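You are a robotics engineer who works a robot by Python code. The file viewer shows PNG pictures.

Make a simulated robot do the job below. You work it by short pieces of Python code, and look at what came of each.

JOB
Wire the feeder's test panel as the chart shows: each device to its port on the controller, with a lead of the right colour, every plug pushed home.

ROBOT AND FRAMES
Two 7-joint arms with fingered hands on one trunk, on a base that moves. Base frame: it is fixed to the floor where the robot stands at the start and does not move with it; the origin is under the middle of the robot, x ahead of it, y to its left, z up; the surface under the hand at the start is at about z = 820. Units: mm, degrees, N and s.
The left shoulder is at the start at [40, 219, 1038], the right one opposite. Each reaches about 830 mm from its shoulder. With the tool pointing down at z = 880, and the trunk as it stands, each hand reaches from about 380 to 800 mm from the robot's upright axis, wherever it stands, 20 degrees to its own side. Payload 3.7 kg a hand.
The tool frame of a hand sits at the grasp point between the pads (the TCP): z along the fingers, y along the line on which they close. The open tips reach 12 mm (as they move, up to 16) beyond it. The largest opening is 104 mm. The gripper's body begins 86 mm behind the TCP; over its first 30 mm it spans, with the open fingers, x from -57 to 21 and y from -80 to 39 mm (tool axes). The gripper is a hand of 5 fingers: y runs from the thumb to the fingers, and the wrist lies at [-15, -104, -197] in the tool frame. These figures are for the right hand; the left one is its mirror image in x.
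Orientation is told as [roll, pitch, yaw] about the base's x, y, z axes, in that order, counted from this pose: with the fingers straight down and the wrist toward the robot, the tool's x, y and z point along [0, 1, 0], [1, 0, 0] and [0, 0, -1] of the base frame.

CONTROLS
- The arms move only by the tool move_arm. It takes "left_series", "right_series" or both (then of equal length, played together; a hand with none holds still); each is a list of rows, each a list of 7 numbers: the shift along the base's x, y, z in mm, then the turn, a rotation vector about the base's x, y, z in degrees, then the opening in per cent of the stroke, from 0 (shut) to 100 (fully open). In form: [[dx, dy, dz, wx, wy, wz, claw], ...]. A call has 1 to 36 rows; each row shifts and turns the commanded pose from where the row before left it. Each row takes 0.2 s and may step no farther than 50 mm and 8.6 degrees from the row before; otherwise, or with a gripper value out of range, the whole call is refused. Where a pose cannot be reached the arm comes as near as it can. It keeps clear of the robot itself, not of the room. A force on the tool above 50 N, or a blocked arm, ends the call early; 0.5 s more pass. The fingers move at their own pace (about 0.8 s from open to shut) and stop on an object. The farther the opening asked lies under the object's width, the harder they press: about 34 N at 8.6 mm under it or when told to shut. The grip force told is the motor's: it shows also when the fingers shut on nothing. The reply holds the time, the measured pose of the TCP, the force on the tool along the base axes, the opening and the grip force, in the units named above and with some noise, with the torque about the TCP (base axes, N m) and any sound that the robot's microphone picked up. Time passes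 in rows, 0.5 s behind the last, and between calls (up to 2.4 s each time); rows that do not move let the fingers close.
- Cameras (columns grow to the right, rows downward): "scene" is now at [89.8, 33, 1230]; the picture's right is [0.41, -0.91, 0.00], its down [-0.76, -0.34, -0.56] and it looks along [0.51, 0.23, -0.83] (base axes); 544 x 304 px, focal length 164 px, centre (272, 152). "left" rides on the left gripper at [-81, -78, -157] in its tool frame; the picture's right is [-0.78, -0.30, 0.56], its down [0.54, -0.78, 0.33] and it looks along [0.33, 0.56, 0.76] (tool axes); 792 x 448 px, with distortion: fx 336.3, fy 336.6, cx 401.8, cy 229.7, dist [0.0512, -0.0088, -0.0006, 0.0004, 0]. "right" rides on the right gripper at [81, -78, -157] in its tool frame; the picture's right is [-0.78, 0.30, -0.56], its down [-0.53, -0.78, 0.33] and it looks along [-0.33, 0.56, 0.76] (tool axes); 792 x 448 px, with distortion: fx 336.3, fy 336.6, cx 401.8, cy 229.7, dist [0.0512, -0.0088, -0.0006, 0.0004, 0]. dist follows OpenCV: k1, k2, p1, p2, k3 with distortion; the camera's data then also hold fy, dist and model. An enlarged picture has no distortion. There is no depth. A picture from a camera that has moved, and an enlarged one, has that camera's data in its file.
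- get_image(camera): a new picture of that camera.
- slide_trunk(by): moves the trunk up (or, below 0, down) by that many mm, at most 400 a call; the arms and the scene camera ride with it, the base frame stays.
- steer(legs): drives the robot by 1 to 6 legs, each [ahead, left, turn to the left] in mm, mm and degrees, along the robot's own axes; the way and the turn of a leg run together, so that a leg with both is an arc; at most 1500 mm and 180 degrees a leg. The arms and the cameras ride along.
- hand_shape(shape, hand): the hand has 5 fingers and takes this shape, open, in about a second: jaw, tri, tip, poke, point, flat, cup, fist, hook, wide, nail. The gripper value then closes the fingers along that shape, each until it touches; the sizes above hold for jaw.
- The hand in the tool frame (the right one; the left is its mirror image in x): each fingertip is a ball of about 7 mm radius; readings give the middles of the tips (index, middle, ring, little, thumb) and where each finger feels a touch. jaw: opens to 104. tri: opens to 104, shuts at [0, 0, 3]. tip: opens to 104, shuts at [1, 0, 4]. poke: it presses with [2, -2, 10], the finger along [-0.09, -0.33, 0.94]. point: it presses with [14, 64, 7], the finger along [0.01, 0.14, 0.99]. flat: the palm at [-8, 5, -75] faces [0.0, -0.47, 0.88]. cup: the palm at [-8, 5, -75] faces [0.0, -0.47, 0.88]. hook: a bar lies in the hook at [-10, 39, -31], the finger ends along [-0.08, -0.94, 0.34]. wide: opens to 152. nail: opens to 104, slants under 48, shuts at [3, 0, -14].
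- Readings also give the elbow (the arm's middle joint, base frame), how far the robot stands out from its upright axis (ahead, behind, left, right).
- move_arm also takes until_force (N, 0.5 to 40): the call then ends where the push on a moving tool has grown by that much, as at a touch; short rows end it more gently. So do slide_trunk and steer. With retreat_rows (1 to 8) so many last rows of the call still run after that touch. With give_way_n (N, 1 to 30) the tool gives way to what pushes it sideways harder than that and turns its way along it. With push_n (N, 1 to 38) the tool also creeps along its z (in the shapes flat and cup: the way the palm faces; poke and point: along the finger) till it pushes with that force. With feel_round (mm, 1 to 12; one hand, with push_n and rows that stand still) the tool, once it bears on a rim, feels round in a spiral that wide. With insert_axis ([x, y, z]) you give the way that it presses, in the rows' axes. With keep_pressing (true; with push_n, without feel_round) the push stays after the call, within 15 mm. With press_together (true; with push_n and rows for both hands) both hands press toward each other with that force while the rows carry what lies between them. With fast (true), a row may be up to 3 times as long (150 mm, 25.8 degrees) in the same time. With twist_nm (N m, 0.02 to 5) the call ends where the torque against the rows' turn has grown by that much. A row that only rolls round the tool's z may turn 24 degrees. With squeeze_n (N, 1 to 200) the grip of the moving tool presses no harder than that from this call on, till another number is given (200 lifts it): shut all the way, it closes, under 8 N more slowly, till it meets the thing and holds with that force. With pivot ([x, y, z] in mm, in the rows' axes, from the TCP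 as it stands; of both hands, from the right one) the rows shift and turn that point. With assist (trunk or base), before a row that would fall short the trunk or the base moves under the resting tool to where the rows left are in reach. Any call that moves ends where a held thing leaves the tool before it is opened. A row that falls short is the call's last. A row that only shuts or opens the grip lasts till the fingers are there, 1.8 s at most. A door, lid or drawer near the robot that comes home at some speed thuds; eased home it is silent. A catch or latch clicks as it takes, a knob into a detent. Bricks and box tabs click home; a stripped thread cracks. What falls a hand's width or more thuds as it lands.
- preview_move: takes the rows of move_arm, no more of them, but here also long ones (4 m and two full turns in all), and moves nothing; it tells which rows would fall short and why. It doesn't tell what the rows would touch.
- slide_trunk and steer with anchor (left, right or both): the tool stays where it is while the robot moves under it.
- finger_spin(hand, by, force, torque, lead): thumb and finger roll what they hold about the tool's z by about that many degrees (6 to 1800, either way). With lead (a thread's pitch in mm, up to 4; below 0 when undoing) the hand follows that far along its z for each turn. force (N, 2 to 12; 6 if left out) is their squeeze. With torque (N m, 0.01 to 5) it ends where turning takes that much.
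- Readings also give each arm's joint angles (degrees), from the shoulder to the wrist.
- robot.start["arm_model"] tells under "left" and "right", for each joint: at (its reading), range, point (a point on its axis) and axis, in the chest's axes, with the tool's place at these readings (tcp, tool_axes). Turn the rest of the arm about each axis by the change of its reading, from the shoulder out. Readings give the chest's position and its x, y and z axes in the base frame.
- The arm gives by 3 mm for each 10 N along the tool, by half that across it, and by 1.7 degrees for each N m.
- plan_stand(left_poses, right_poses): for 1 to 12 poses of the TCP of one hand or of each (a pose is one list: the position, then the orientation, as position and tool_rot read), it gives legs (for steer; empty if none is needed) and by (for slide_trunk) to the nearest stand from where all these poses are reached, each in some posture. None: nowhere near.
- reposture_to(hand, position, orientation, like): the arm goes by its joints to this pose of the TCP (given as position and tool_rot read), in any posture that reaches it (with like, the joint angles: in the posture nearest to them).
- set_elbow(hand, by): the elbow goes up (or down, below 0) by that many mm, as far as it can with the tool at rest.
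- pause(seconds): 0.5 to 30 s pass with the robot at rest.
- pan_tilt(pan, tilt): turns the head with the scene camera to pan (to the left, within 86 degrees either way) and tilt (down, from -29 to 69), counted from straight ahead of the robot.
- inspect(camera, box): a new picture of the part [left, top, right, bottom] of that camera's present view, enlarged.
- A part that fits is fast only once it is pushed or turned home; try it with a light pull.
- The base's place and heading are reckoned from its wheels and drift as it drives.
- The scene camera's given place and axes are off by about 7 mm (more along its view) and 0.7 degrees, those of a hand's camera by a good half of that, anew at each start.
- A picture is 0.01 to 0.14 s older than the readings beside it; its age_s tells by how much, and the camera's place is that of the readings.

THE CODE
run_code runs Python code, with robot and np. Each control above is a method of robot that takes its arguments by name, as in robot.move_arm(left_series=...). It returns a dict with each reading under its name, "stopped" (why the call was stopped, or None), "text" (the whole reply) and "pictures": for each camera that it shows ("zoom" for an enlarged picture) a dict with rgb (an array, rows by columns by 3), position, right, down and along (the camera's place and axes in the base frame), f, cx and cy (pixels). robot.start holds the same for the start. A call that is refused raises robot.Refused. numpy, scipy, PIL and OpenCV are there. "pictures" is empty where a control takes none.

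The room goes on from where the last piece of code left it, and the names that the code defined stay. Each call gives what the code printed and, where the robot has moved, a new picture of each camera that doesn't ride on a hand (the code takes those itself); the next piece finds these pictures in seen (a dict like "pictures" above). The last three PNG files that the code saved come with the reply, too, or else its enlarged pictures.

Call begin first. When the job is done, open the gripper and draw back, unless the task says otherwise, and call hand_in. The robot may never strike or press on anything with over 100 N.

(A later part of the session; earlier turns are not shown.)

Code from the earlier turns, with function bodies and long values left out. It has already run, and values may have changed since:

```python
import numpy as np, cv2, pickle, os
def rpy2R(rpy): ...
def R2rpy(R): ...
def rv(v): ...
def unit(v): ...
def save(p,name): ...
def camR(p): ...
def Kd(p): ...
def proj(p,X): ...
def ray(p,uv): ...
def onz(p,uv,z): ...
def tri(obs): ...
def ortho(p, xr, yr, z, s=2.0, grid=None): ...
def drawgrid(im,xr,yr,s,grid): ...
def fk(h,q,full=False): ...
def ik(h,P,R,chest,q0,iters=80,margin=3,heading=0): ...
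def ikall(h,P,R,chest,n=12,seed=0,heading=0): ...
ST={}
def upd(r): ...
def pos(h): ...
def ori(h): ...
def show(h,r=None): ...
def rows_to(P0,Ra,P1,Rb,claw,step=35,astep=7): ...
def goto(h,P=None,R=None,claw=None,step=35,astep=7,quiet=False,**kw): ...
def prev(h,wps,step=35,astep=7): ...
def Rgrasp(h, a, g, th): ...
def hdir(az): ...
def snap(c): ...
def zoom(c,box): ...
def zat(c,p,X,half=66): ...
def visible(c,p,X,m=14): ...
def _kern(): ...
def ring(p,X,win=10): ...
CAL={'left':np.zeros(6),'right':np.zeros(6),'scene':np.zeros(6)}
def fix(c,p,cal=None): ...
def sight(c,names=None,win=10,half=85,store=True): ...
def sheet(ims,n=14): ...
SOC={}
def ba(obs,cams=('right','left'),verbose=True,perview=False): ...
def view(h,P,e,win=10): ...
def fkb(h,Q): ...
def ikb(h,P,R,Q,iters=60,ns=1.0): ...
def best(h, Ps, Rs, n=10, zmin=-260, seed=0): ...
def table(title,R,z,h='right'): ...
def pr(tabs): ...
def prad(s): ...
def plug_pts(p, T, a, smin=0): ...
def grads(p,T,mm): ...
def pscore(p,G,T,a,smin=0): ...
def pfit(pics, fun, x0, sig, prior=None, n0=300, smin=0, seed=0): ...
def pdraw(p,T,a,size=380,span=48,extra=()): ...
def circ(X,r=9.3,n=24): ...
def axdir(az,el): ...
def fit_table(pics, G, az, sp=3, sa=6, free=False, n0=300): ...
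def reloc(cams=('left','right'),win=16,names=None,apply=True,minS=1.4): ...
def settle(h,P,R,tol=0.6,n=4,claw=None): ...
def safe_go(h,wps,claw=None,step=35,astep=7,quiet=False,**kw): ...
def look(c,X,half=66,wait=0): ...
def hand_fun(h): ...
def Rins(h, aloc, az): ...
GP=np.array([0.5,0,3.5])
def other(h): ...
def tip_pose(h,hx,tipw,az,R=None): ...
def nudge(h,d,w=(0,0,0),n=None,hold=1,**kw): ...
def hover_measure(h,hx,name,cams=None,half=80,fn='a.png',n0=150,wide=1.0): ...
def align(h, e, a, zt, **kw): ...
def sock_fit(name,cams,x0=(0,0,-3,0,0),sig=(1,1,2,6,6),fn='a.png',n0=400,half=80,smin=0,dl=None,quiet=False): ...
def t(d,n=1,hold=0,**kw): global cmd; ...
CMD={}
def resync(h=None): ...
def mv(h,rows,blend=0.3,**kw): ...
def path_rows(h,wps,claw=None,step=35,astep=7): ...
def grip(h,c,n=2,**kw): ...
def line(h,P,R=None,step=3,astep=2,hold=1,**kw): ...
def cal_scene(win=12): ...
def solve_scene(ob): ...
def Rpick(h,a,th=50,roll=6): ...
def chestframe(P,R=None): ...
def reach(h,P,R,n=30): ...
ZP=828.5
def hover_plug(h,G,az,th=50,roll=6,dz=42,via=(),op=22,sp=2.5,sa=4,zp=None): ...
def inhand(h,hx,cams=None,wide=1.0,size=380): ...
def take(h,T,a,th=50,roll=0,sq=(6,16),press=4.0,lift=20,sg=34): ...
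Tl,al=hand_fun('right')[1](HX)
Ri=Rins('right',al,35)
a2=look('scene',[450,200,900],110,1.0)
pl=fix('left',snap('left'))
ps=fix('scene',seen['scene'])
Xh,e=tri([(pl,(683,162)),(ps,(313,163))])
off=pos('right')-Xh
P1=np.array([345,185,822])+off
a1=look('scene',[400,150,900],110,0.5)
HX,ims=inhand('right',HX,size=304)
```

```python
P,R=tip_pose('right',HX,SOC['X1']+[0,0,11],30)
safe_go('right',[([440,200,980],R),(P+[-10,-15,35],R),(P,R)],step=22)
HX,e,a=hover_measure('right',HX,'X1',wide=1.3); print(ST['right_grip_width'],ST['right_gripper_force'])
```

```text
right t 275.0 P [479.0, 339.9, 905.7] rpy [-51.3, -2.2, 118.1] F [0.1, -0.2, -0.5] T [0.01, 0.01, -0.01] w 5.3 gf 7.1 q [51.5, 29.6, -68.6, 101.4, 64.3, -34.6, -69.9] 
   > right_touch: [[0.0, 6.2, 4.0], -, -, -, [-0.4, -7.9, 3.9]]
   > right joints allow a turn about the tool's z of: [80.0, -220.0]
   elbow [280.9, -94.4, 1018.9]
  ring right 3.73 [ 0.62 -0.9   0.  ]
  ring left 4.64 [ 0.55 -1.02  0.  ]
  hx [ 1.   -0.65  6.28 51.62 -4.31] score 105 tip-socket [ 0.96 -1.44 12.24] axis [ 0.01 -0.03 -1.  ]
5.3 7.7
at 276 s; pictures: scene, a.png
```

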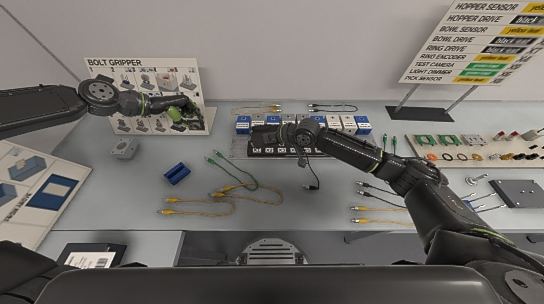

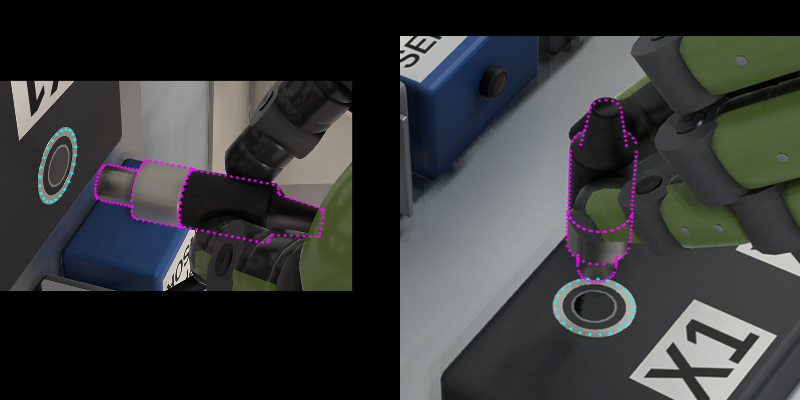

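```python
Ptar=pos('right')-e
r=line('right',Ptar+[0,0,3],step=2,hold=1); print(pos('right')-Ptar,ST['right_grip_width'])
r=line('right',Ptar+[0,0,-13],step=1.5,hold=0,until_force=4); show('right',r); print(pos('right')-Ptar)
upd(robot.pause(seconds=0.5)); show('right'); print(pos('right')-Ptar)
S=SOC['X1']
def pair(name,cams=('right','left'),half=75,size=380):
    S=SOC[name]; out=[]
    for c in cams:
        z=look(c,S+[0,0,18],half if c!='scene' else 45); X=S+[0,0,18]
        u=proj(z,X)[0]; ppm=z['f']/((X-z['position'])@z['along']); kk=size/(90*ppm)
        out.append(cv2.warpAffine(np.ascontiguousarray(z['rgb']),np.array([[kk,0,size/2-kk*u[0]],[0,kk,size/2-kk*u[1]]]),(size,size),flags=cv2.INTER_CUBIC))
    return out
save(np.concatenate(pair('X1'),1),'a.png')
```

```text
[ 0.26 -0.24  3.24] 5.3
right t 279.2 P [477.0, 341.5, 889.0] rpy [-51.2, -2.3, 118.1] F [0.1, 0.9, 0.2] T [0.02, 0.0, 0.0] w 4.1 gf 14.1 q [50.0, 29.2, -69.5, 99.8, 64.2, -32.7, -71.6] STOP:stopped in row 8 (right hand): the force on the tool changed by as much as was asked; the commanded pose now lies on the row's line, as far along as the tool got
   > right_touch: [[-0.3, 5.2, 4.6], -, -, -, [-1.4, -8.2, 3.7]]
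   > right joints allow a turn about the tool's z of: [80.0, -220.0]
   > stopped in row 8 (right hand): the force on the tool changed by as much as was asked; the commanded pose now lies on the row's line, as far along as the tool got
[-1.04  0.26 -4.56]
right t 279.8 P [478.0, 341.4, 889.6] rpy [-51.3, -2.3, 118.1] F [-0.6, 0.3, -0.4] T [0.01, 0.04, 0.0] w 5.6 gf 7.1 q [50.1, 29.2, -69.5, 99.8, 64.2, -32.7, -71.6] 
   > right_touch: [[-0.3, 5.7, 5.3], -, -, -, [-1.3, -8.1, 3.6]]
[-0.04  0.16 -3.96]
at 280 s; pictures: scene, a.png
```

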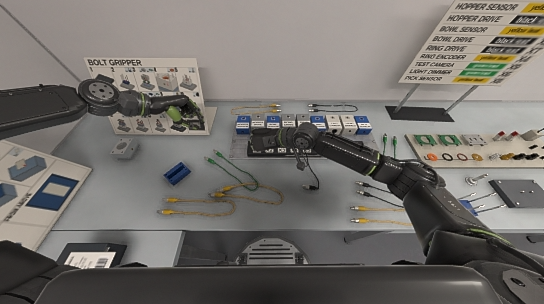

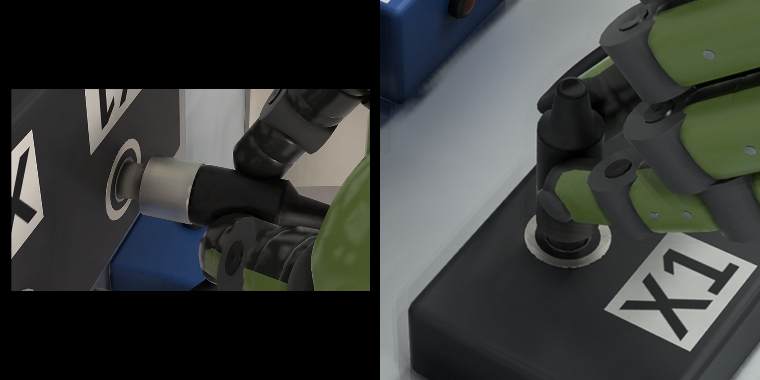

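```python
for k in range(8):
    r=mv('right',[[0,0,-1.5,0,0,0,0],[0,0,0,0,0,0,0],[0,0,0,0,0,0,0]],blend=0)
    print(k,pos('right')-Ptar,r['right_wrist_force'],r['right_grip_width'],r['right_gripper_force'],[l for l in r['text'].split('\n') if 'sound' in l.lower() or 'click' in l.lower() or 'mean' in l.lower()],r['stopped'])
    if r['right_wrist_force'][2]>10 or r['stopped']: break
save(np.concatenate(pair('X1'),1),'a.png')
print(r['text'])
```

```text
0 [-0.24  0.26 -4.26] [-0.7, 1.0, 1.7] 4.3 7.5 ['left_mean force: [-0.02, 0.36, 0.14]', 'right_mean force: [-0.14, 0.18, 1.44]'] None
1 [-1.24  1.36 -7.16] [-1.0, 1.2, 3.3] 4.8 16.4 ['left_mean force: [0.05, -0.22, 0.25]', 'right_mean force: [-1.04, 0.82, 3.4]'] None
2 [-1.04  1.56 -7.46] [-1.6, 1.3, 5.2] 4.6 16.2 ['left_mean force: [0.29, 0.02, 0.17]', 'right_mean force: [-1.5, 1.7, 4.36]'] None
3 [-0.74  1.36 -6.66] [-1.3, 2.3, 6.8] 4.6 16.2 ['left_mean force: [-0.12, -0.31, -0.12]', 'right_mean force: [-1.22, 1.86, 6.47]'] None
4 [-0.34  1.56 -7.16] [-2.1, 2.5, 9.2] 4.9 15.9 ['left_mean force: [0.08, 0.47, -0.3]', 'right_mean force: [-1.73, 1.41, 8.16]'] None
5 [-0.94  1.96 -8.66] [-1.7, 0.7, 10.5] 4.9 16.2 ['left_mean force: [0.05, 0.01, 0.04]', 'right_mean force: [-2.16, 0.79, 9.71]'] None
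time: 284.3
left_position: [441.1, 520.7, 1000.0]
left_tool_rot: [-25.0, -10.0, -24.9]
left_wrist_force: [1.0, -0.1, 0.7]
left_mean force: [0.05, 0.01, 0.04]
left_torque: [0.01, -0.04, 0.0]
left_grip_width: 11.3
left_gripper_force: 0.0
left_shape: tip
left_fingertips: [[-1.4, 11.7, 3.9], [9.3, -3.1, -47.5], [24.5, -7.0, -55.1], [35.5, -9.0, -62.3], [-1.1, -13.1, 3.4]]
left_joint angles: [-57.7, 113.4, 41.8, 103.1, 144.4, -27.9, -26.8]
left_elbow: [99.5, 758.5, 1251.6]
right_position: [477.1, 343.2, 884.9]
right_tool_rot: [-52.0, -2.8, 117.7]
right_wrist_force: [-1.7, 0.7, 10.5]
right_mean force: [-2.16, 0.79, 9.71]
right_torque: [0.1, 0.01, -0.03]
right_grip_width: 4.9
right_gripper_force: 16.2
right_shape: tip
right_fingertips: [[3.8, 9.8, 5.1], [-7.9, -3.5, -58.2], [-24.1, -4.5, -65.6], [-37.0, -5.2, -71.4], [-2.6, -11.1, 2.3]]
right_touch: [[2.7, 7.4, 4.7], -, -, -, [-3.9, -7.2, 4.2]]
right_joint angles: [49.3, 28.9, -69.5, 99.3, 63.3, -31.5, -71.5]
right_elbow: [276.1, -85.8, 1007.0]
right joints allow a turn about the tool's z of: [80.0, -220.0]
trunk travel left (down, up): [-426.0, 45.0]
robot x, y, heading: [-23.5, 241.5, 5.1]
stands out: [541.0, 326.0, 581.0, 426.0]
chest position: [-17.9, 244.1, 1189.1]
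chest axes: [[0.9961, 0.0879, -0.0008], [-0.0879, 0.9961, -0.0013], [0.0006, 0.0014, 1.0]]
head pan, tilt: [0.1, 54.9]
at 284 s; pictures: scene, a.png
```

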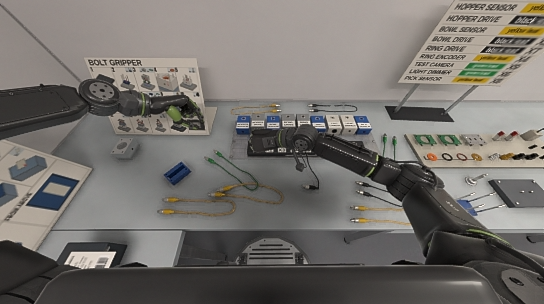

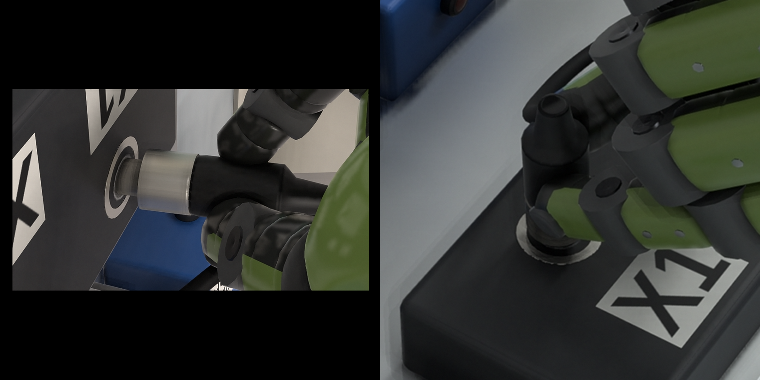

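```python
DL={'right':[0.6,-0.9,0],'left':[0.55,-1.0,0]}
T,a=sock_fit('X1',['right','left'],x0=(0,0,-6,0,5),sig=(0.7,0.7,2,4,4),dl=DL,smin=6)
```

```text
tip-socket [ 0.36  1.2  -5.02] lean x,y [-0.58  8.08] score 71
at 284 s; pictures: a.png
```

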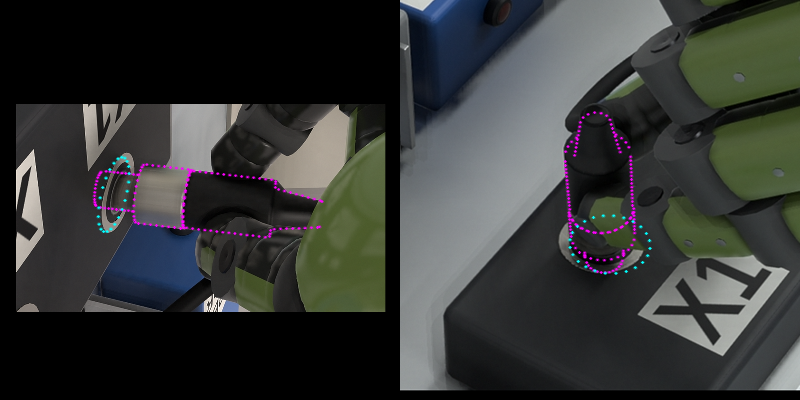

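```python
def step(h,d,w=(0,0,0),ref=None,n=1):
    r=nudge(h,d,w,n=n,hold=2,blend=0)
    snd=[l for l in r['text'].split('\n') if not l.startswith(('time','left_','right_','trunk travel','robot x','stands out','chest','head pan','right joints','left joints'))]
    print('d',np.array(d,float),'->',pos(h)-(Ptar if ref is None else ref),'F',r.get(h+'_mean force'),'w',r[h+'_grip_width'],'gf',r[h+'_gripper_force'],r[h+'_fingertips'][0],r[h+'_fingertips'][4],snd or '')
    return r
step('right',[0,-1.5,3]); step('right',[0,-1.5,0]); step('right',[0,-1.5,0])
T,a=sock_fit('X1',['right','left'],x0=(0,0,-6,0,2),sig=(0.7,0.7,2,4,4),smin=6)
```

```text
d [ 0.  -1.5  3. ] -> [-0.84  0.86 -7.76] F [-1.68, 2.39, 5.99] w 5.0 gf 15.7 [3.8, 9.8, 5.1] [-2.6, -11.1, 2.3] 
d [ 0.  -1.5  0. ] -> [-2.14 -0.94 -6.86] F [-2.1, 2.57, 5.38] w 5.1 gf 16.0 [3.8, 9.8, 5.1] [-1.2, -10.4, 1.6] 
d [ 0.  -1.5  0. ] -> [-1.94 -0.64 -7.06] F [-2.61, 2.66, 5.17] w 5.2 gf 15.9 [3.8, 9.8, 5.1] [-1.2, -10.4, 1.6] 
  ring right 2.11 [1.91 1.34 0.  ]
  ring left 1.24 [ 2.46 -0.39  0.  ]
  tip-socket [-0.26 -0.38 -5.68] lean x,y [-0.61  2.21] score 79
at 286 s; pictures: scene, a.png
```

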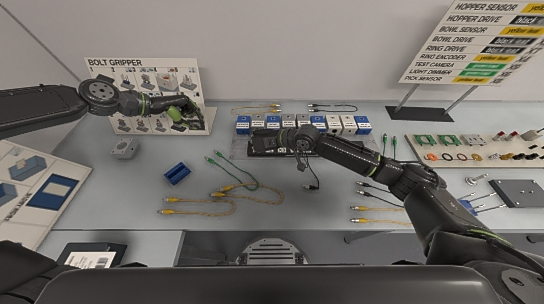

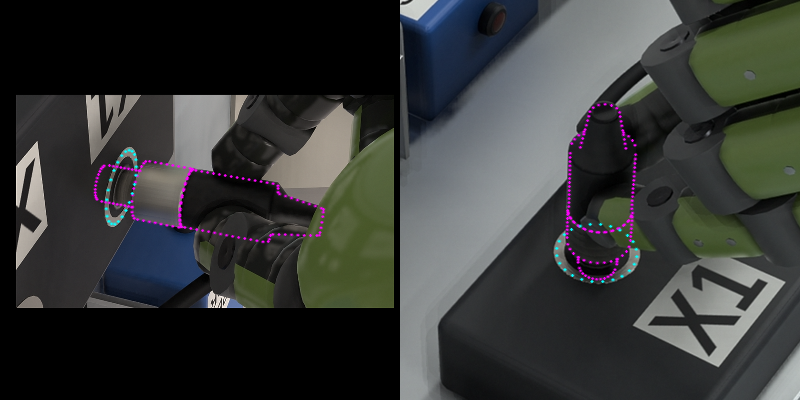

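```python
for k in range(6):
    r=step('right',[0.2,-0.3,-2])
    if r['right_mean force'][2]>17 or r['stopped'] or 'click' in r['text']: break
T,a=sock_fit('X1',['right','left'],x0=(0,0,-8,0,2),sig=(0.7,0.7,2.5,4,4),smin=8)
```

```text
d [ 0.2 -0.3 -2. ] -> [-0.94 -1.94 -6.56] F [-2.43, 2.5, 7.95] w 5.2 gf 16.7 [3.8, 9.8, 5.1] [-1.2, -10.4, 1.6] 
d [ 0.2 -0.3 -2. ] -> [-1.84 -3.24 -8.46] F [-2.39, 2.98, 8.79] w 5.2 gf 16.8 [3.8, 9.8, 5.1] [-1.2, -10.4, 1.6] 
d [ 0.2 -0.3 -2. ] -> [-1.34 -3.74 -9.36] F [-2.88, 3.03, 10.43] w 5.2 gf 15.9 [3.8, 9.8, 5.1] [-1.6, -9.7, 2.1] 
d [ 0.2 -0.3 -2. ] -> [ -1.34  -2.54 -11.16] F [-3.73, 2.73, 11.78] w 5.0 gf 15.9 [3.8, 9.8, 5.1] [-3.0, -10.5, 2.0] 
d [ 0.2 -0.3 -2. ] -> [ -0.84  -4.14 -13.86] F [-4.36, 2.84, 9.35] w 5.0 gf 15.7 [3.8, 9.8, 5.1] [-3.0, -10.5, 2.0] ['heard: snap']
d [ 0.2 -0.3 -2. ] -> [ -1.04  -4.34 -14.26] F [-4.2, 2.97, 10.41] w 5.0 gf 16.5 [3.8, 9.8, 5.1] [-3.0, -10.5, 2.0] 
  ring right 1.46 [2.27 0.47 0.  ]
  ring left 0.79 [ 2.51 -0.66  0.  ]
  tip-socket [ -0.34   0.01 -11.1 ] lean x,y [0.87 0.31] score 78
at 291 s; pictures: scene, a.png
```

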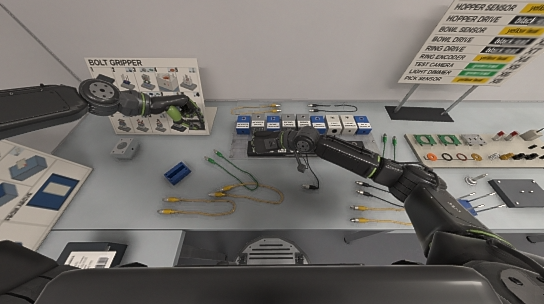

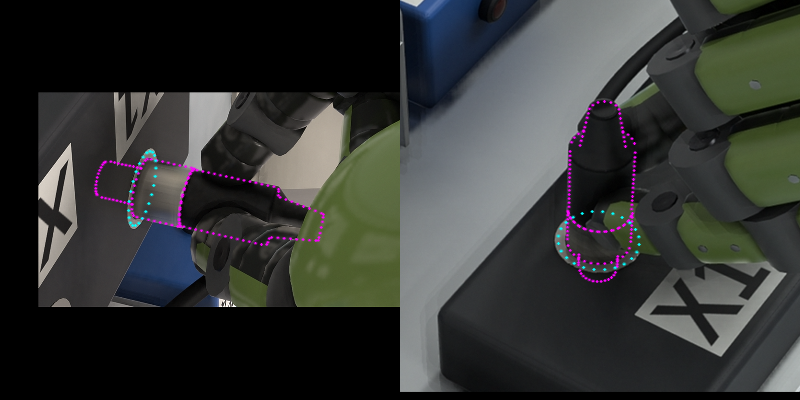

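```python
step('right',[-1.5,2.5,6],n=2)
for k in range(4):
    r=step('right',[0,0.3,1.5])
    if r['right_mean force'][2]<-2: break
r=grip('right',26); show('right',r)
f=hdir(30)
line('right',CMD['right'][0]-25*f+[0,0,8],step=6); safe_go('right',[(CMD['right'][0]-40*f+[0,0,40],None)],step=15)
upd(robot.pause(seconds=1))
T,a=sock_fit('X1',['right','left'],x0=(0,0,-11,0,0),sig=(0.7,0.7,1.5,2,2),smin=11,n0=100)
save(snap('left'),'l.png')
```

```text
d [-1.5  2.5  6. ] -> [ -1.24  -4.04 -13.46] F [-2.59, 1.67, 4.77] w 5.0 gf 16.4 [2.5, 8.4, 4.1] [-2.2, -10.1, 1.5] 
d [0.  0.3 1.5] -> [ -2.24  -2.94 -13.66] F [-2.04, 0.88, 3.16] w 5.0 gf 15.7 [2.5, 8.4, 4.1] [-2.2, -10.1, 1.5] 
d [0.  0.3 1.5] -> [ -2.24  -2.94 -13.46] F [-1.85, 1.59, 1.56] w 5.0 gf 15.9 [2.5, 8.4, 4.1] [-2.2, -10.1, 1.5] 
d [0.  0.3 1.5] -> [ -1.74  -3.54 -12.96] F [-1.66, 1.44, -1.81] w 5.0 gf 16.4 [2.5, 8.4, 4.1] [-0.5, -9.7, 1.3] 
d [0.  0.3 1.5] -> [ -1.34  -3.34 -12.56] F [-2.17, 1.28, -3.23] w 5.0 gf 15.9 [2.5, 8.4, 4.1] [-0.5, -9.7, 1.3] 
right t 296.8 P [476.8, 337.7, 880.9] rpy [-51.4, -2.4, 117.5] F [0.0, 0.0, 0.3] T [0.04, 0.0, 0.02] w 28.0 gf 0.0 q [49.1, 29.6, -69.7, 99.7, 63.4, -31.7, -71.7] 
   > right joints allow a turn about the tool's z of: [80.0, -220.0]
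right t 299.3 P [421.2, 306.6, 929.9] rpy [-51.4, -2.4, 117.5] F [-0.6, 0.7, -0.2] T [-0.01, 0.01, -0.02] w 28.0 gf 0.0 q [46.6, 37.7, -65.1, 118.5, 54.8, -39.4, -58.5] 
   > right joints allow a turn about the tool's z of: [80.0, -230.0]
   elbow [252.5, -135.0, 1014.2]
  ring right 1.39 [2.76 0.61 0.  ]
  ring left 1.42 [ 2.06 -0.26  0.  ]
  tip-socket [  0.    -0.31 -10.38] lean x,y [1.31 0.77] score 101
at 300 s; pictures: scene, a.png, l.png
```

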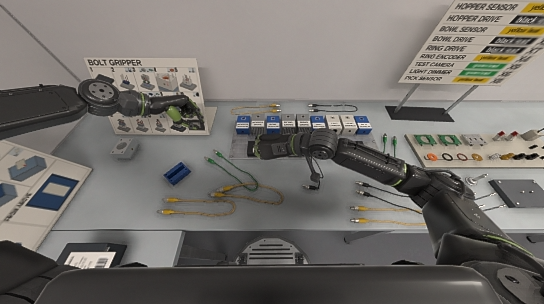

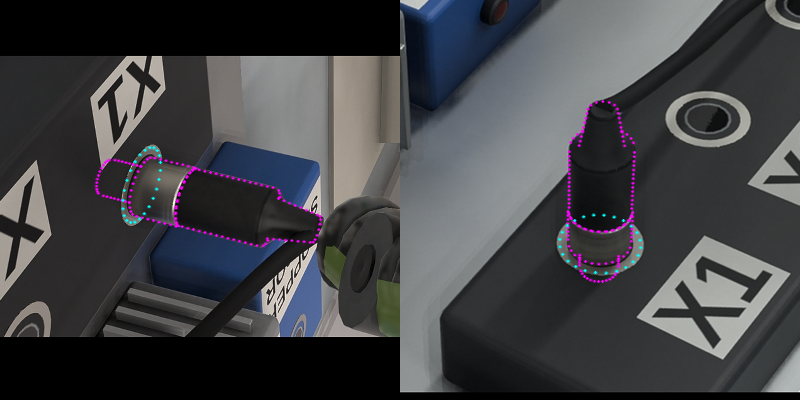

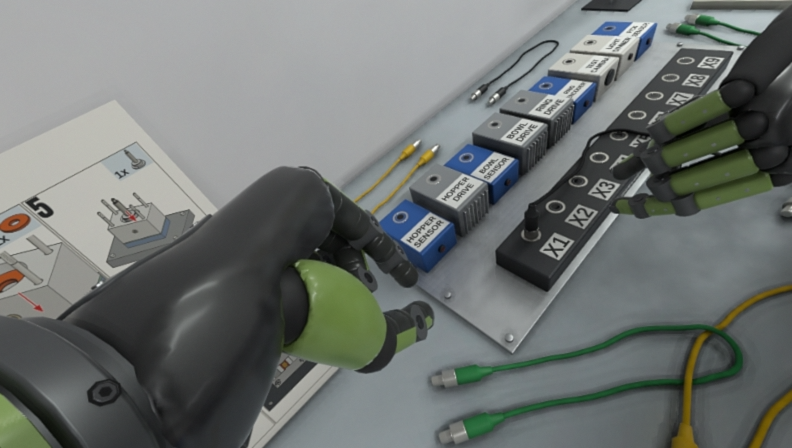

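```python
z=look('right',SOC['X1']+[0,0,8],45); z2=look('left',SOC['X1']+[0,0,8],40)
save(np.concatenate([z['rgb'],z2['rgb']],1),'a.png')
pickle.dump((CAL,SOC),open('cal2.pkl','wb'))
```

```text
at 300 s; pictures: a.png
```

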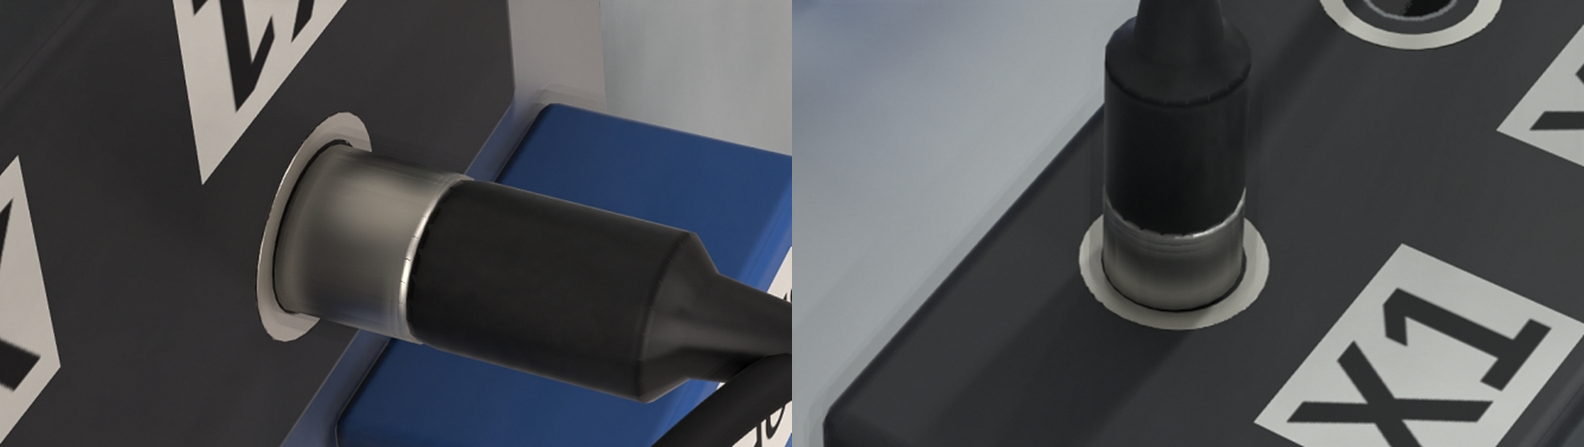

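```python
safe_go('right',[([380,240,1000],None),([380,120,1050],rpy2R([10,0,100]))])
for P,e in [([330,80,1000],[0,25,150]),([330,80,1000],[20,10,150]),([330,80,1000],[35,0,140])]:
    R=rpy2R(e); print(e,(R@np.array([-0.33,0.56,0.76])),prev('right',[(P,R)])['text'].split('\n')[0][:200])
print(ST['left_joint angles'])
```

```text
right t 303.3 P [379.2, 119.8, 1049.6] rpy [10.3, 0.0, 99.9] F [0.0, 0.6, -0.2] T [0.03, -0.01, 0.0] w 28.0 gf 0.1 q [72.8, 50.2, -56.7, 104.2, 115.4, -89.4, -35.8] 
   > right joints allow a turn about the tool's z of: [220.0, -130.0]
   elbow [268.0, -182.8, 1136.9]
[0, 25, 150] [ 0.    0.38 -0.93] every row is in reach
[20, 10, 150] [-0.33  0.25 -0.91] every row is in reach
[35, 0, 140] [-0.54  0.23 -0.81] every row is in reach
[-57.5, 113.2, 41.7, 103.3, 144.2, -27.9, -26.7]
at 303 s; pictures: scene
```

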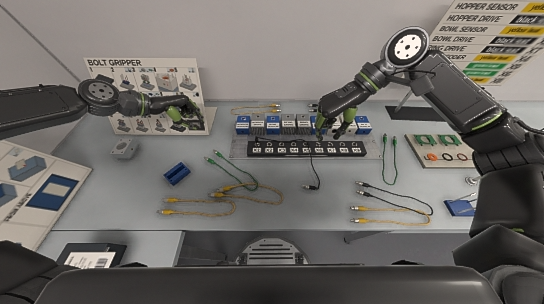

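```python
safe_go('right',[([300,100,980],rpy2R([35,-20,140]))])
upd(robot.pause(seconds=0.5)); pb=fix('right',snap('right')); save(pb,'a.png'); print(pb['position'],pb['along'])
```

```text
right t 305.3 P [298.7, 100.8, 979.9] rpy [35.0, -20.1, 140.1] F [0.4, -0.4, 0.6] T [0.0, 0.0, 0.01] w 28.0 gf 0.1 q [68.4, 36.9, -76.1, 87.3, 136.1, -114.2, -66.0] 
   > right joints allow a turn about the tool's z of: [270.0, -70.0]
   elbow [305.2, -123.6, 1098.0]
[ 415.53   37.74 1115.58] [-0.71  0.4  -0.58]
at 306 s; pictures: scene, a.png
```

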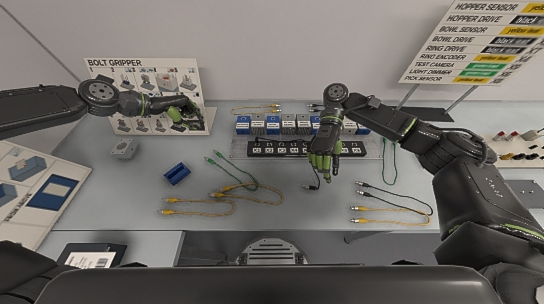

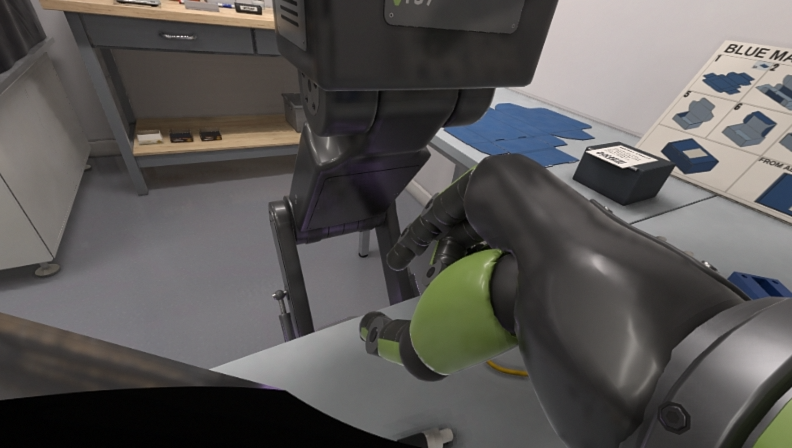

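```python
safe_go('right',[([380,60,1060],rpy2R([10,0,60]))],quiet=True)
upd(robot.pause(seconds=0.5))
ps=fix('scene',snap('scene'))
print('side table edge',onz(ps,[(185,232),(178,263)],820),'box',onz(ps,[(128,245),(66,243)],890))
print('front edge',onz(ps,[(190,231),(400,231)],820))
for uv in [(330,90),(520,86)]: print('chest bottom',[onz(pb,[uv],z)[0] for z in (940,970,1000)])
zs=look('scene',[740,380,827],55); zs2=look('scene',[765,10,827],55)
save(np.concatenate([ortho(zs,(660,830),(230,560),ZP,2.3,20),ortho(zs2,(660,830),(-160,170),ZP,2.3,20)],1),'a.png')
```

```text
side table edge [[143.12 530.77 820.  ]
 [ 62.02 520.18 820.  ]] box [[ 92.47 636.87 890.  ]
 [ 83.71 806.16 890.  ]]
front edge [[ 147.2   515.97  820.  ]
 [ 200.5  -152.45  820.  ]]
chest bottom [array([-260.56,  212.74,  940.  ]), array([-145.05,  182.84,  970.  ]), array([ -29.53,  152.94, 1000.  ])]
chest bottom [array([-305.65,  725.4 ,  940.  ]), array([-182.43,  607.91,  970.  ]), array([ -59.21,  490.42, 1000.  ])]
at 310 s; pictures: scene, a.png
```

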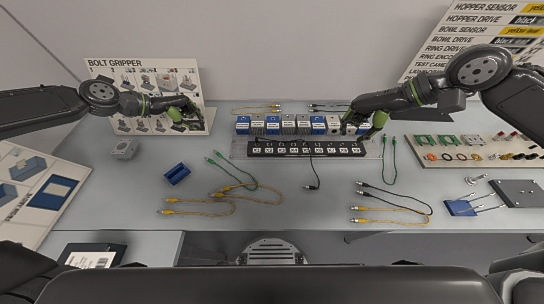

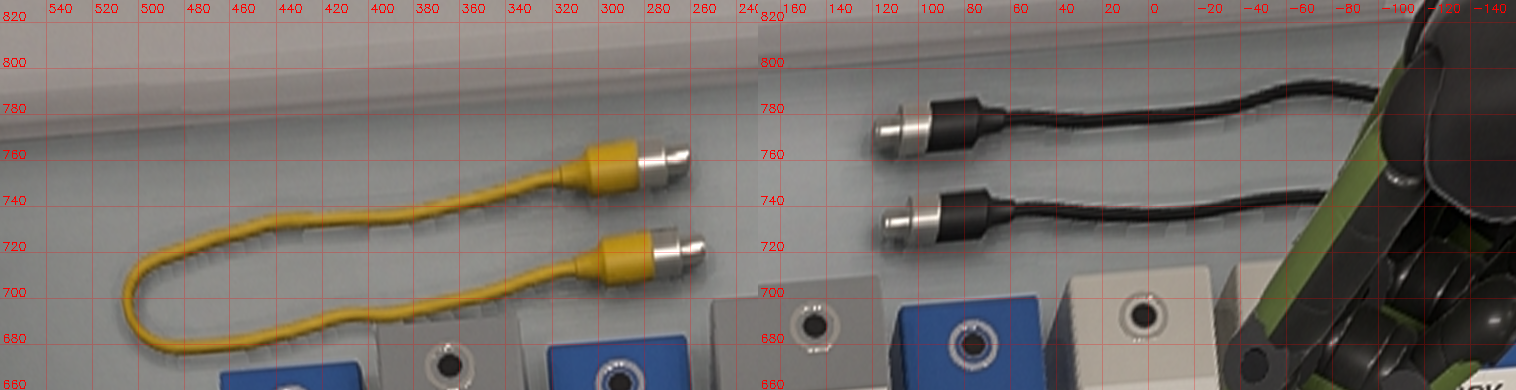

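```python
HX0=np.array([0.5,0.3,5,50,0.])
def margins(cases,stands):
    Rc=np.array(ST['chest axes']).T; c0=np.array(ST['chest position'])
    print('%-26s'%'stand (ahead,left,up)',' '.join('%14s'%str(s) for s in stands))
    for nm,h,P,R in cases:
        Ps=[Rc.T@(np.asarray(P)-c0)-np.array(s) for s in stands]
        mg,Q,pts=best(h,Ps,[Rc.T@R]*len(Ps),n=16,zmin=-200)
        print('%-26s'%nm,' '.join('%8d (j4 %d)'%(m,q[3]) if m>=0 else '%14s'%'-' for m,q in zip(mg,Q)))
def inscase(h,name,az):
    P,R=tip_pose(h,HX0*[1 if h=='right' else -1,1,1,1,1],SOC[name]+[0,0,-10],az); return ('%s %s az%d'%(h,name,az),h,P,R)
cases=[('L pick #8','left',[717,290,831],Rpick('left',hdir(-82),50,0)),('R pick #9','right',[737,82,831],Rpick('right',hdir(95),50,0)),
 inscase('left','D1',-40),inscase('right','D1',45),inscase('right','D2',50),inscase('right','D3',50),inscase('right','D4',50),inscase('right','X2',8),inscase('right','X3',30),inscase('right','X4',8),
 ('R pick front','right',[330,150,831],Rpick('right',hdir(95),50,0))]
margins(cases,[(0,0,0),(50,0,0),(50,0,-60),(50,0,-120),(70,0,-60),(50,60,-60)])
```

```text
stand (ahead,left,up)           (0, 0, 0)     (50, 0, 0)   (50, 0, -60)  (50, 0, -120)   (70, 0, -60)  (50, 60, -60)
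L pick #8                               -       32 (j4 39)       37 (j4 51)       39 (j4 57)       40 (j4 59)       27 (j4 43)
R pick #9                               -       24 (j4 26)       39 (j4 41)       47 (j4 49)       50 (j4 52)       25 (j4 27)
left D1 az-40                    20 (j4 22)       51 (j4 55)       51 (j4 61)       50 (j4 64)       53 (j4 69)       50 (j4 63)
right D1 az45                    13 (j4 15)       30 (j4 52)       32 (j4 59)       33 (j4 62)       36 (j4 66)       42 (j4 65)
right D2 az50                    22 (j4 24)       39 (j4 56)       41 (j4 61)       42 (j4 64)       45 (j4 69)       49 (j4 64)
right D3 az50                    28 (j4 30)       47 (j4 58)       47 (j4 64)       50 (j4 67)       53 (j4 71)       50 (j4 64)
right D4 az50                    31 (j4 33)       55 (j4 60)       52 (j4 65)       53 (j4 68)       58 (j4 72)       50 (j4 62)
right X2 az8                     34 (j4 109)       24 (j4 119)       19 (j4 124)       16 (j4 127)       15 (j4 128)       15 (j4 128)
right X3 az30                    42 (j4 101)       30 (j4 113)       25 (j4 118)       22 (j4 121)       21 (j4 122)       25 (j4 118)
right X4 az8                     30 (j4 113)       20 (j4 123)       14 (j4 129)       11 (j4 132)       10 (j4 133)       15 (j4 128)
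R pick front                     13 (j4 130)        7 (j4 136)              -              -              -        1 (j4 142)
at 310 s; pictures: none, as the robot has not moved
```

```python
resync()
safe_go('left',[([430,440,1060],rpy2R([-25,-10,-10]))])
def drive(legs):
    r=upd(robot.steer(legs=legs)); print('drive',r['stopped'],r['robot x, y, heading'],[l for l in r['text'].split('\n') if 'heard' in l or 'bump' in l or 'crawl' in l]); upd(robot.pause(seconds=0.8)); resync(); return r
drive([[55,0,0]])
IM=reloc(win=8); save(sheet(IM),'a.png')
ob,ims=cal_scene(win=8); solve_scene(ob)
```

```text
left t 311.8 P [428.8, 440.7, 1059.2] rpy [-25.1, -10.0, -10.0] F [0.2, 0.4, 0.5] T [0.0, -0.03, 0.0] w 11.3 gf 0.3 q [-29.1, 138.2, 13.7, 122.8, 138.9, 2.1, 11.6] 
   > left joints allow a turn about the tool's z of: [60.0, -10.0]
   elbow [118.4, 685.9, 1390.8]
drive None [33.2, 247.2, 5.3] []
left [ 2.72 -1.69  0.  ] 16
right [2.39 0.58 0.  ] 9
reloc [ 2.77 -1.28  0.18] n 23 res 0.6869353328455308
scene cal [ 4.26 -9.7  -6.53 -0.64  0.41  0.34] 18 0.08499984662556427
at 314 s; pictures: scene, a.png
```

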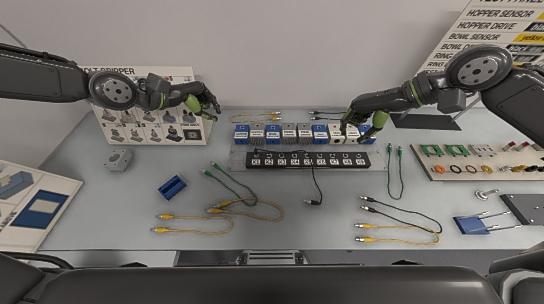

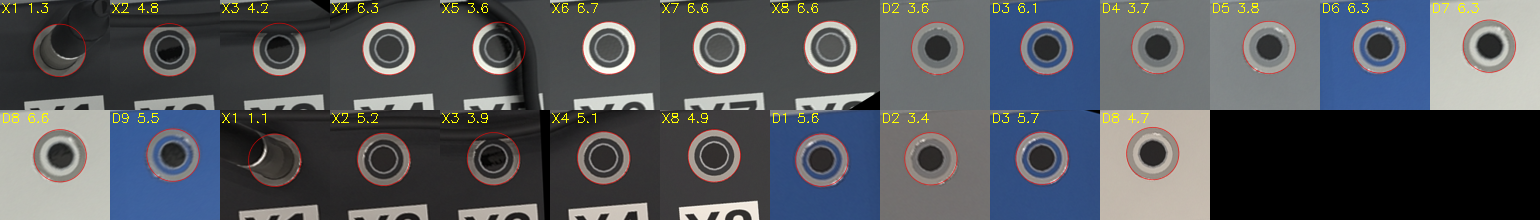

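```python
zs=look('scene',[720,290,827],45)
T,a,x,s=fit_table([zs],[719,287],-82); print(x,s)
Rp=Rpick('left',a,50,0)
T,a,im=hover_plug('left',x[:2],x[2],roll=0,dz=50,via=[([600,350,1020],Rp)])
save(np.concatenate([im,cv2.resize(look('scene',[680,330,880],70)['rgb'],(680,380))],1),'a.png'); save(snap('right'),'r.png')
```

```text
[718.73 284.8  -86.34] 41.151121593974125
PREVIEW: left hand would fall short: row 5, 6, 7, 8, 9, 10, 11, 12, 13, 14, 15, 16 (row 5: joint 2, 5 at its end (1 is at the shoulder); short by 24.0 mm and 3.0 degrees; another posture of the arm reaches the last pose; with assist the robot looks for a place from which the rows are in reach)
Traceback (most recent call last):
  File "code56", line 5, in <module>
    T,a,im=hover_plug('left',x[:2],x[2],roll=0,dz=50,via=[([600,350,1020],Rp)])
           ~~~~~~~~~~^^^^^^^^^^^^^^^^^^^^^^^^^^^^^^^^^^^^^^^^^^^^^^^^^^^^^^^^^^
  File "code38", line 5, in hover_plug
    safe_go(h,list(via)+[(Pg+[0,0,dz+35],Rp),(Pg+[0,0,dz],Rp)],claw=op,step=25,quiet=True)
    ~~~~~~~^^^^^^^^^^^^^^^^^^^^^^^^^^^^^^^^^^^^^^^^^^^^^^^^^^^^^^^^^^^^^^^^^^^^^^^^^^^^^^^
  File "code21", line 7, in safe_go
    print('PREVIEW:',pv['text'].split('\n')[0]); raise RuntimeError('not reachable')
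                                                 ^^^^^^^^^^^^^^^^^^^^^^^^^^^^^^^^^^^
RuntimeError: not reachable
at 314 s; pictures: scene, 745_zoom.png
```

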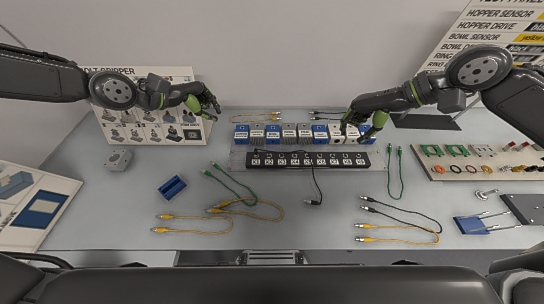

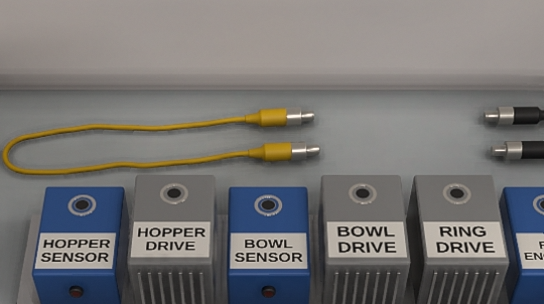

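```python
def near_ik(h,P,R,q0,ns=1.0):
    p,r=chestframe(P,R); Q,err,mg,pts=ikb(h,p[None],r[None],np.array([q0],float),ns=ns); Rc=np.array(ST['chest axes']).T
    print('err %.3f margin %.0f'%(err[0],mg[0]),'q',Q[0].round(0),'elbow',(Rc@pts[0,3]+ST['chest position']).round(0),'wrist',(Rc@pts[0,5]+ST['chest position']).round(0)); return Q[0]
Rp=Rpick('left',hdir(-85),50,0)
q=near_ik('left',[719,285,831],Rp,[60,40,-70,60,50,-45,70])
near_ik('left',[600,350,1020],Rp,q)
Pm=[500,330,1150]; qm=near_ik('left',Pm,Rp,[60,40,-70,110,50,-45,70])
near_ik('left',*inscase('left','D1',-40)[2:],q)
print(ST['left_joint angles'],ST['left_position'],ST['left_elbow'])
# path of a joint-space move
def jpath(h,q0,q1):
    Q=np.linspace(q0,q1,9); p,r,pts,_=fkb(h,Q); Rc=np.array(ST['chest axes']).T; c=np.array(ST['chest position'])
    for a,b in zip(p,pts): print((Rc@a+c).round(0),(Rc@b[5]+c).round(0),(Rc@b[3]+c).round(0))
q0=near_ik('left',[470,400,1180],ori('left'),ST['left_joint angles'],ns=0.0)
jpath('left',q0,qm)
```

```text
err 0.000 margin 30 q [ 62.   7. -72.  37.  83. -26.  28.] elbow [ 337.  512. 1049.] wrist [603. 414. 972.]
err 0.000 margin 45 q [ 80.  43. -81.  99.  66. -43.  76.] elbow [ 280.  689. 1150.] wrist [ 484.  479. 1161.]
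err 0.000 margin 25 q [ 88.  47. -67. 119.  72. -65.  89.] elbow [ 264.  707. 1192.] wrist [ 384.  459. 1291.]
err 0.000 margin 28 q [  54.   29.  -45.   57.  109.  -78. -144.] elbow [ 282.  628. 1035.] wrist [ 573.  594. 1030.]
[-29.1, 138.2, 13.7, 122.9, 138.9, 2.2, 11.6] [483.4, 445.6, 1059.0] [169.5, 689.5, 1390.0]
err 0.000 margin 3 q [-13. 144.  21. 121. 148. -13.  20.] elbow [ 119.  653. 1441.] wrist [ 356.  519. 1331.]
[ 470.  400. 1180.] [ 356.  519. 1331.] [ 119.  653. 1441.]
[ 463.  485. 1210.] [ 325.  595. 1347.] [  58.  701. 1406.]
[ 450.  543. 1212.] [ 298.  651. 1335.] [  19.  739. 1350.]
[ 443.  568. 1194.] [ 289.  683. 1307.] [   8.  767. 1284.]
[ 450.  558. 1170.] [ 300.  686. 1277.] [  28.  782. 1221.]
[ 465.  520. 1151.] [ 328.  661. 1257.] [  74.  784. 1174.]
[ 482.  461. 1142.] [ 359.  610. 1255.] [ 137.  772. 1152.]
[ 494.  394. 1143.] [ 381.  540. 1269.] [ 205.  746. 1158.]
[ 500.  330. 1150.] [ 384.  459. 1291.] [ 264.  707. 1192.]
at 314 s; pictures: none, as the robot has not moved
```

```python
def repost(h,P,R,like):
    r=upd(robot.reposture_to(hand=h,position=[float(v) for v in P],orientation=[float(v) for v in R2rpy(R)],like=[float(v) for v in like])); upd(robot.pause(seconds=0.5)); resync(h); show(h,r); print('   elbow',ST[h+'_elbow'])
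safe_go('left',[([460,400,1160],None)])
repost('left',Pm,Rp,qm)
T,a,im=hover_plug('left',[719,285],-85,roll=0,dz=50,via=[([620,320,1020],Rp)])
save(np.concatenate([im,cv2.resize(look('scene',[680,330,880],70)['rgb'],(680,380))],1),'a.png'); save(snap('right'),'r.png')
```

```text
left t 315.5 P [460.1, 402.1, 1160.4] rpy [-25.0, -10.0, -10.0] F [0.2, -0.2, -0.6] T [-0.05, -0.03, -0.01] w 11.3 gf 0.0 q [-14.6, 141.9, 21.3, 124.7, 130.1, -10.7, 35.5] 
   > left joints allow a turn about the tool's z of: [150.0, 0.0]
   elbow [119.6, 665.4, 1431.7]
left t 320.1 P [499.8, 330.2, 1150.3] rpy [-40.3, 0.1, 5.2] F [-0.3, 0.2, -0.6] T [-0.02, 0.02, 0.02] w 11.3 gf 0.1 q [87.6, 46.8, -65.3, 119.4, 71.7, -66.2, 89.0] 
   elbow [265.2, 706.1, 1182.6]
plug [717.96 288.84 -82.46] score 26 q [66.9, 12.5, -74.2, 49.2, 74.3, -31.0, 43.7] elbow [342.1, 543.1, 1070.0]
at 325 s; pictures: scene, a.png, r.png
```

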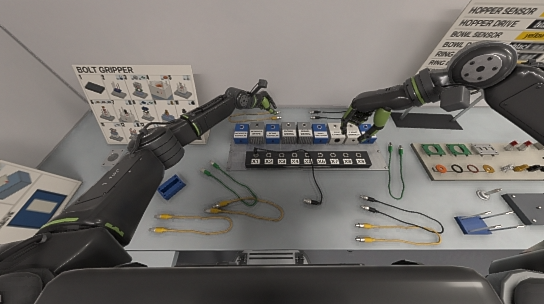

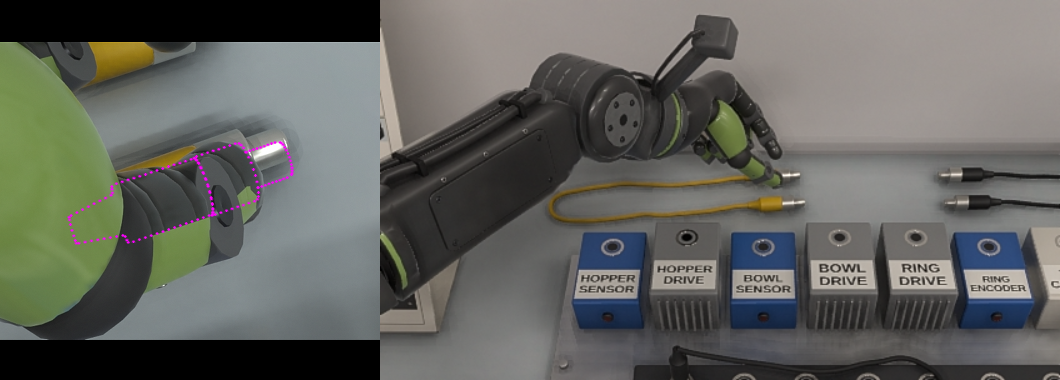

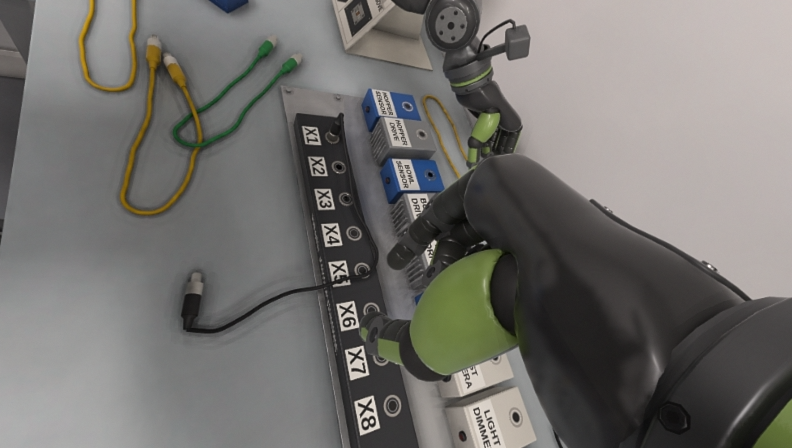

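```python
def hover_plug(h,G,az,th=50,roll=0,dz=36,via=(),op=22,sp=2.5,sa=4,high=40):
    Rp=Rpick(h,hdir(az),th,roll); G=np.array([G[0],G[1],ZP]); Pg=G-Rp@GP
    off=np.array([0,0,dz])-0.42*dz*Rp[:,1]
    wps=list(via)+([(Pg+off+[0,0,high],Rp)] if high else [])+[(Pg+off,Rp)]
    safe_go(h,wps,claw=op,step=25,quiet=True)
    upd(robot.pause(seconds=0.5))
    z=look(h,G,95)
    T,a,x,s=fit_table([z],G,az,sp=sp,sa=sa); print('plug',x,'score %.0f'%s,'q',ST[h+'_joint angles'],'elbow',ST[h+'_elbow'])
    return T,a,pdraw(z,T,a,380)
T,a,im=hover_plug('left',[719,286],-84,high=0)
save(im,'a.png')
```

```text
plug [720.71 286.22 -81.06] score 54 q [65.0, 15.0, -75.6, 54.7, 68.3, -29.8, 51.1] elbow [334.2, 555.8, 1060.0]
at 326 s; pictures: scene, a.png
```

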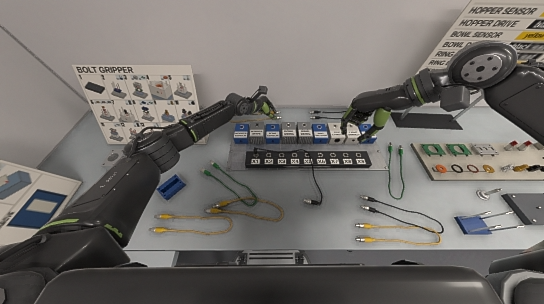

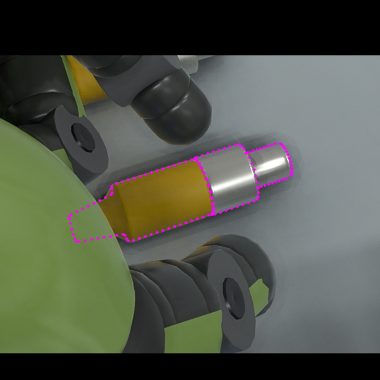

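```python
GPH={'right':np.array([0.5,0,3.5]),'left':np.array([-0.5,0,3.5])}
def take(h,T,a,th=50,roll=0,sq=(6,16),press=4.0,lift=20,sg=34):
    Rp=Rpick(h,a,th,roll); Pg=T-sg*a-Rp@GPH[h]
    line(h,Pg+[0,0,19],Rp,step=8,astep=3,hold=0)
    line(h,Pg+[0,0,9],Rp,step=5,astep=3,hold=0)
    r=line(h,Pg+[0,0,-7],Rp,step=2.5,hold=0,until_force=2.5)
    print('touch at',pos(h),'rel',pos(h)-Pg,bool(r['stopped']),r.get(h+'_touch'))
    if pos(h)[2]-Pg[2]>4: raise RuntimeError('touched too early')
    for k in range(4):
        upd(robot.pause(seconds=0.5))
        if ST[h+'_wrist_force'][2]>press-0.8: break
        nudge(h,[0,0,-1.0],n=1,hold=1)
    r=upd(robot.pause(seconds=0.5)); print('pressed',pos(h),'F',r[h+'_wrist_force'],r.get(h+'_touch'))
    for q in sq:
        r=grip(h,0,n=4,squeeze_n=q); print('closed',q,r[h+'_grip_width'],r[h+'_gripper_force'],r.get(h+'_touch'),r[h+'_wrist_force'])
    r=nudge(h,[0,0,lift],n=max(2,int(lift/5)),hold=1); print('lifted',r[h+'_grip_width'],r[h+'_gripper_force'],r[h+'_fingertips'][0],r[h+'_fingertips'][4],r['stopped'])
take('left',T,a)
HX,ims=inhand('left',[0,0.3,4.5,50,0],cams=['left','scene'])
save(np.concatenate(ims,1),'a.png')
```

```text
touch at [720.6 289.6 831.1] rel [ 0.45 -0.21  0.24] True None
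pressed [721.2 289.6 831.4] F [-0.3, 0.0, 3.3] [None, None, None, None, [5.0, -21.2, 10.6]]
closed 6 8.1 5.5 [[-0.9, 6.1, 5.9], None, None, None, [0.1, -11.2, 4.8]] [-1.3, -0.2, 3.5]
closed 16 8.1 16.3 [[-0.6, 5.5, 4.6], None, None, None, [-1.0, -10.4, 3.9]] [-1.7, 0.5, 4.5]
lifted 8.2 7.7 [-0.8, 10.8, 5.1] [-2.1, -13.7, 3.1] None
in hand [ 1.55 -0.76  6.13 49.47  1.23] score 76 outward 3.5 held at 33.1 w 7.0 gf 6.8
at 338 s; pictures: scene, a.png
```

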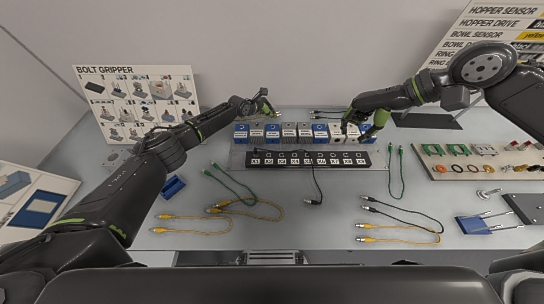

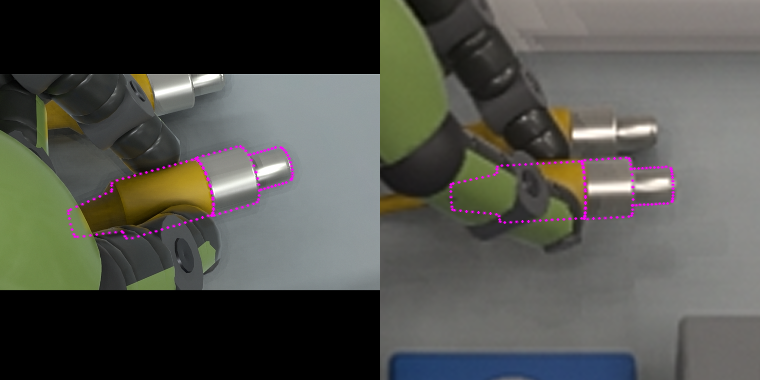

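```python
safe_go('right',[([470,-130,1080],rpy2R([15,0,30]))],quiet=True)
Tl,al=hand_fun('left')[1](HX); Ri=Rins('left',al,-15); Rp=ori('left')
W1=[([715,295,950],None),([690,340,1150],None),([650,330,1370],None)]
W2=[([400,230,1370],Rp)]
print(prev('left',W1)['text'].split('\n')[0]); print(prev('left',W1+W2)['text'].split('\n')[0])
for Rx in (Ri,Rpick('left',hdir(-120),50,0),Rpick('left',hdir(-60),50,0)):
    print(prev('left',W1+[([360,230,1370],Rx),([360,230,1290],Rx),([480,320,1150],Ri),([600,420,950],Ri)])['text'].split('\n')[0])
```

```text
every row is in reach
every row is in reach
every row is in reach
every row is in reach
every row is in reach
at 340 s; pictures: scene
```

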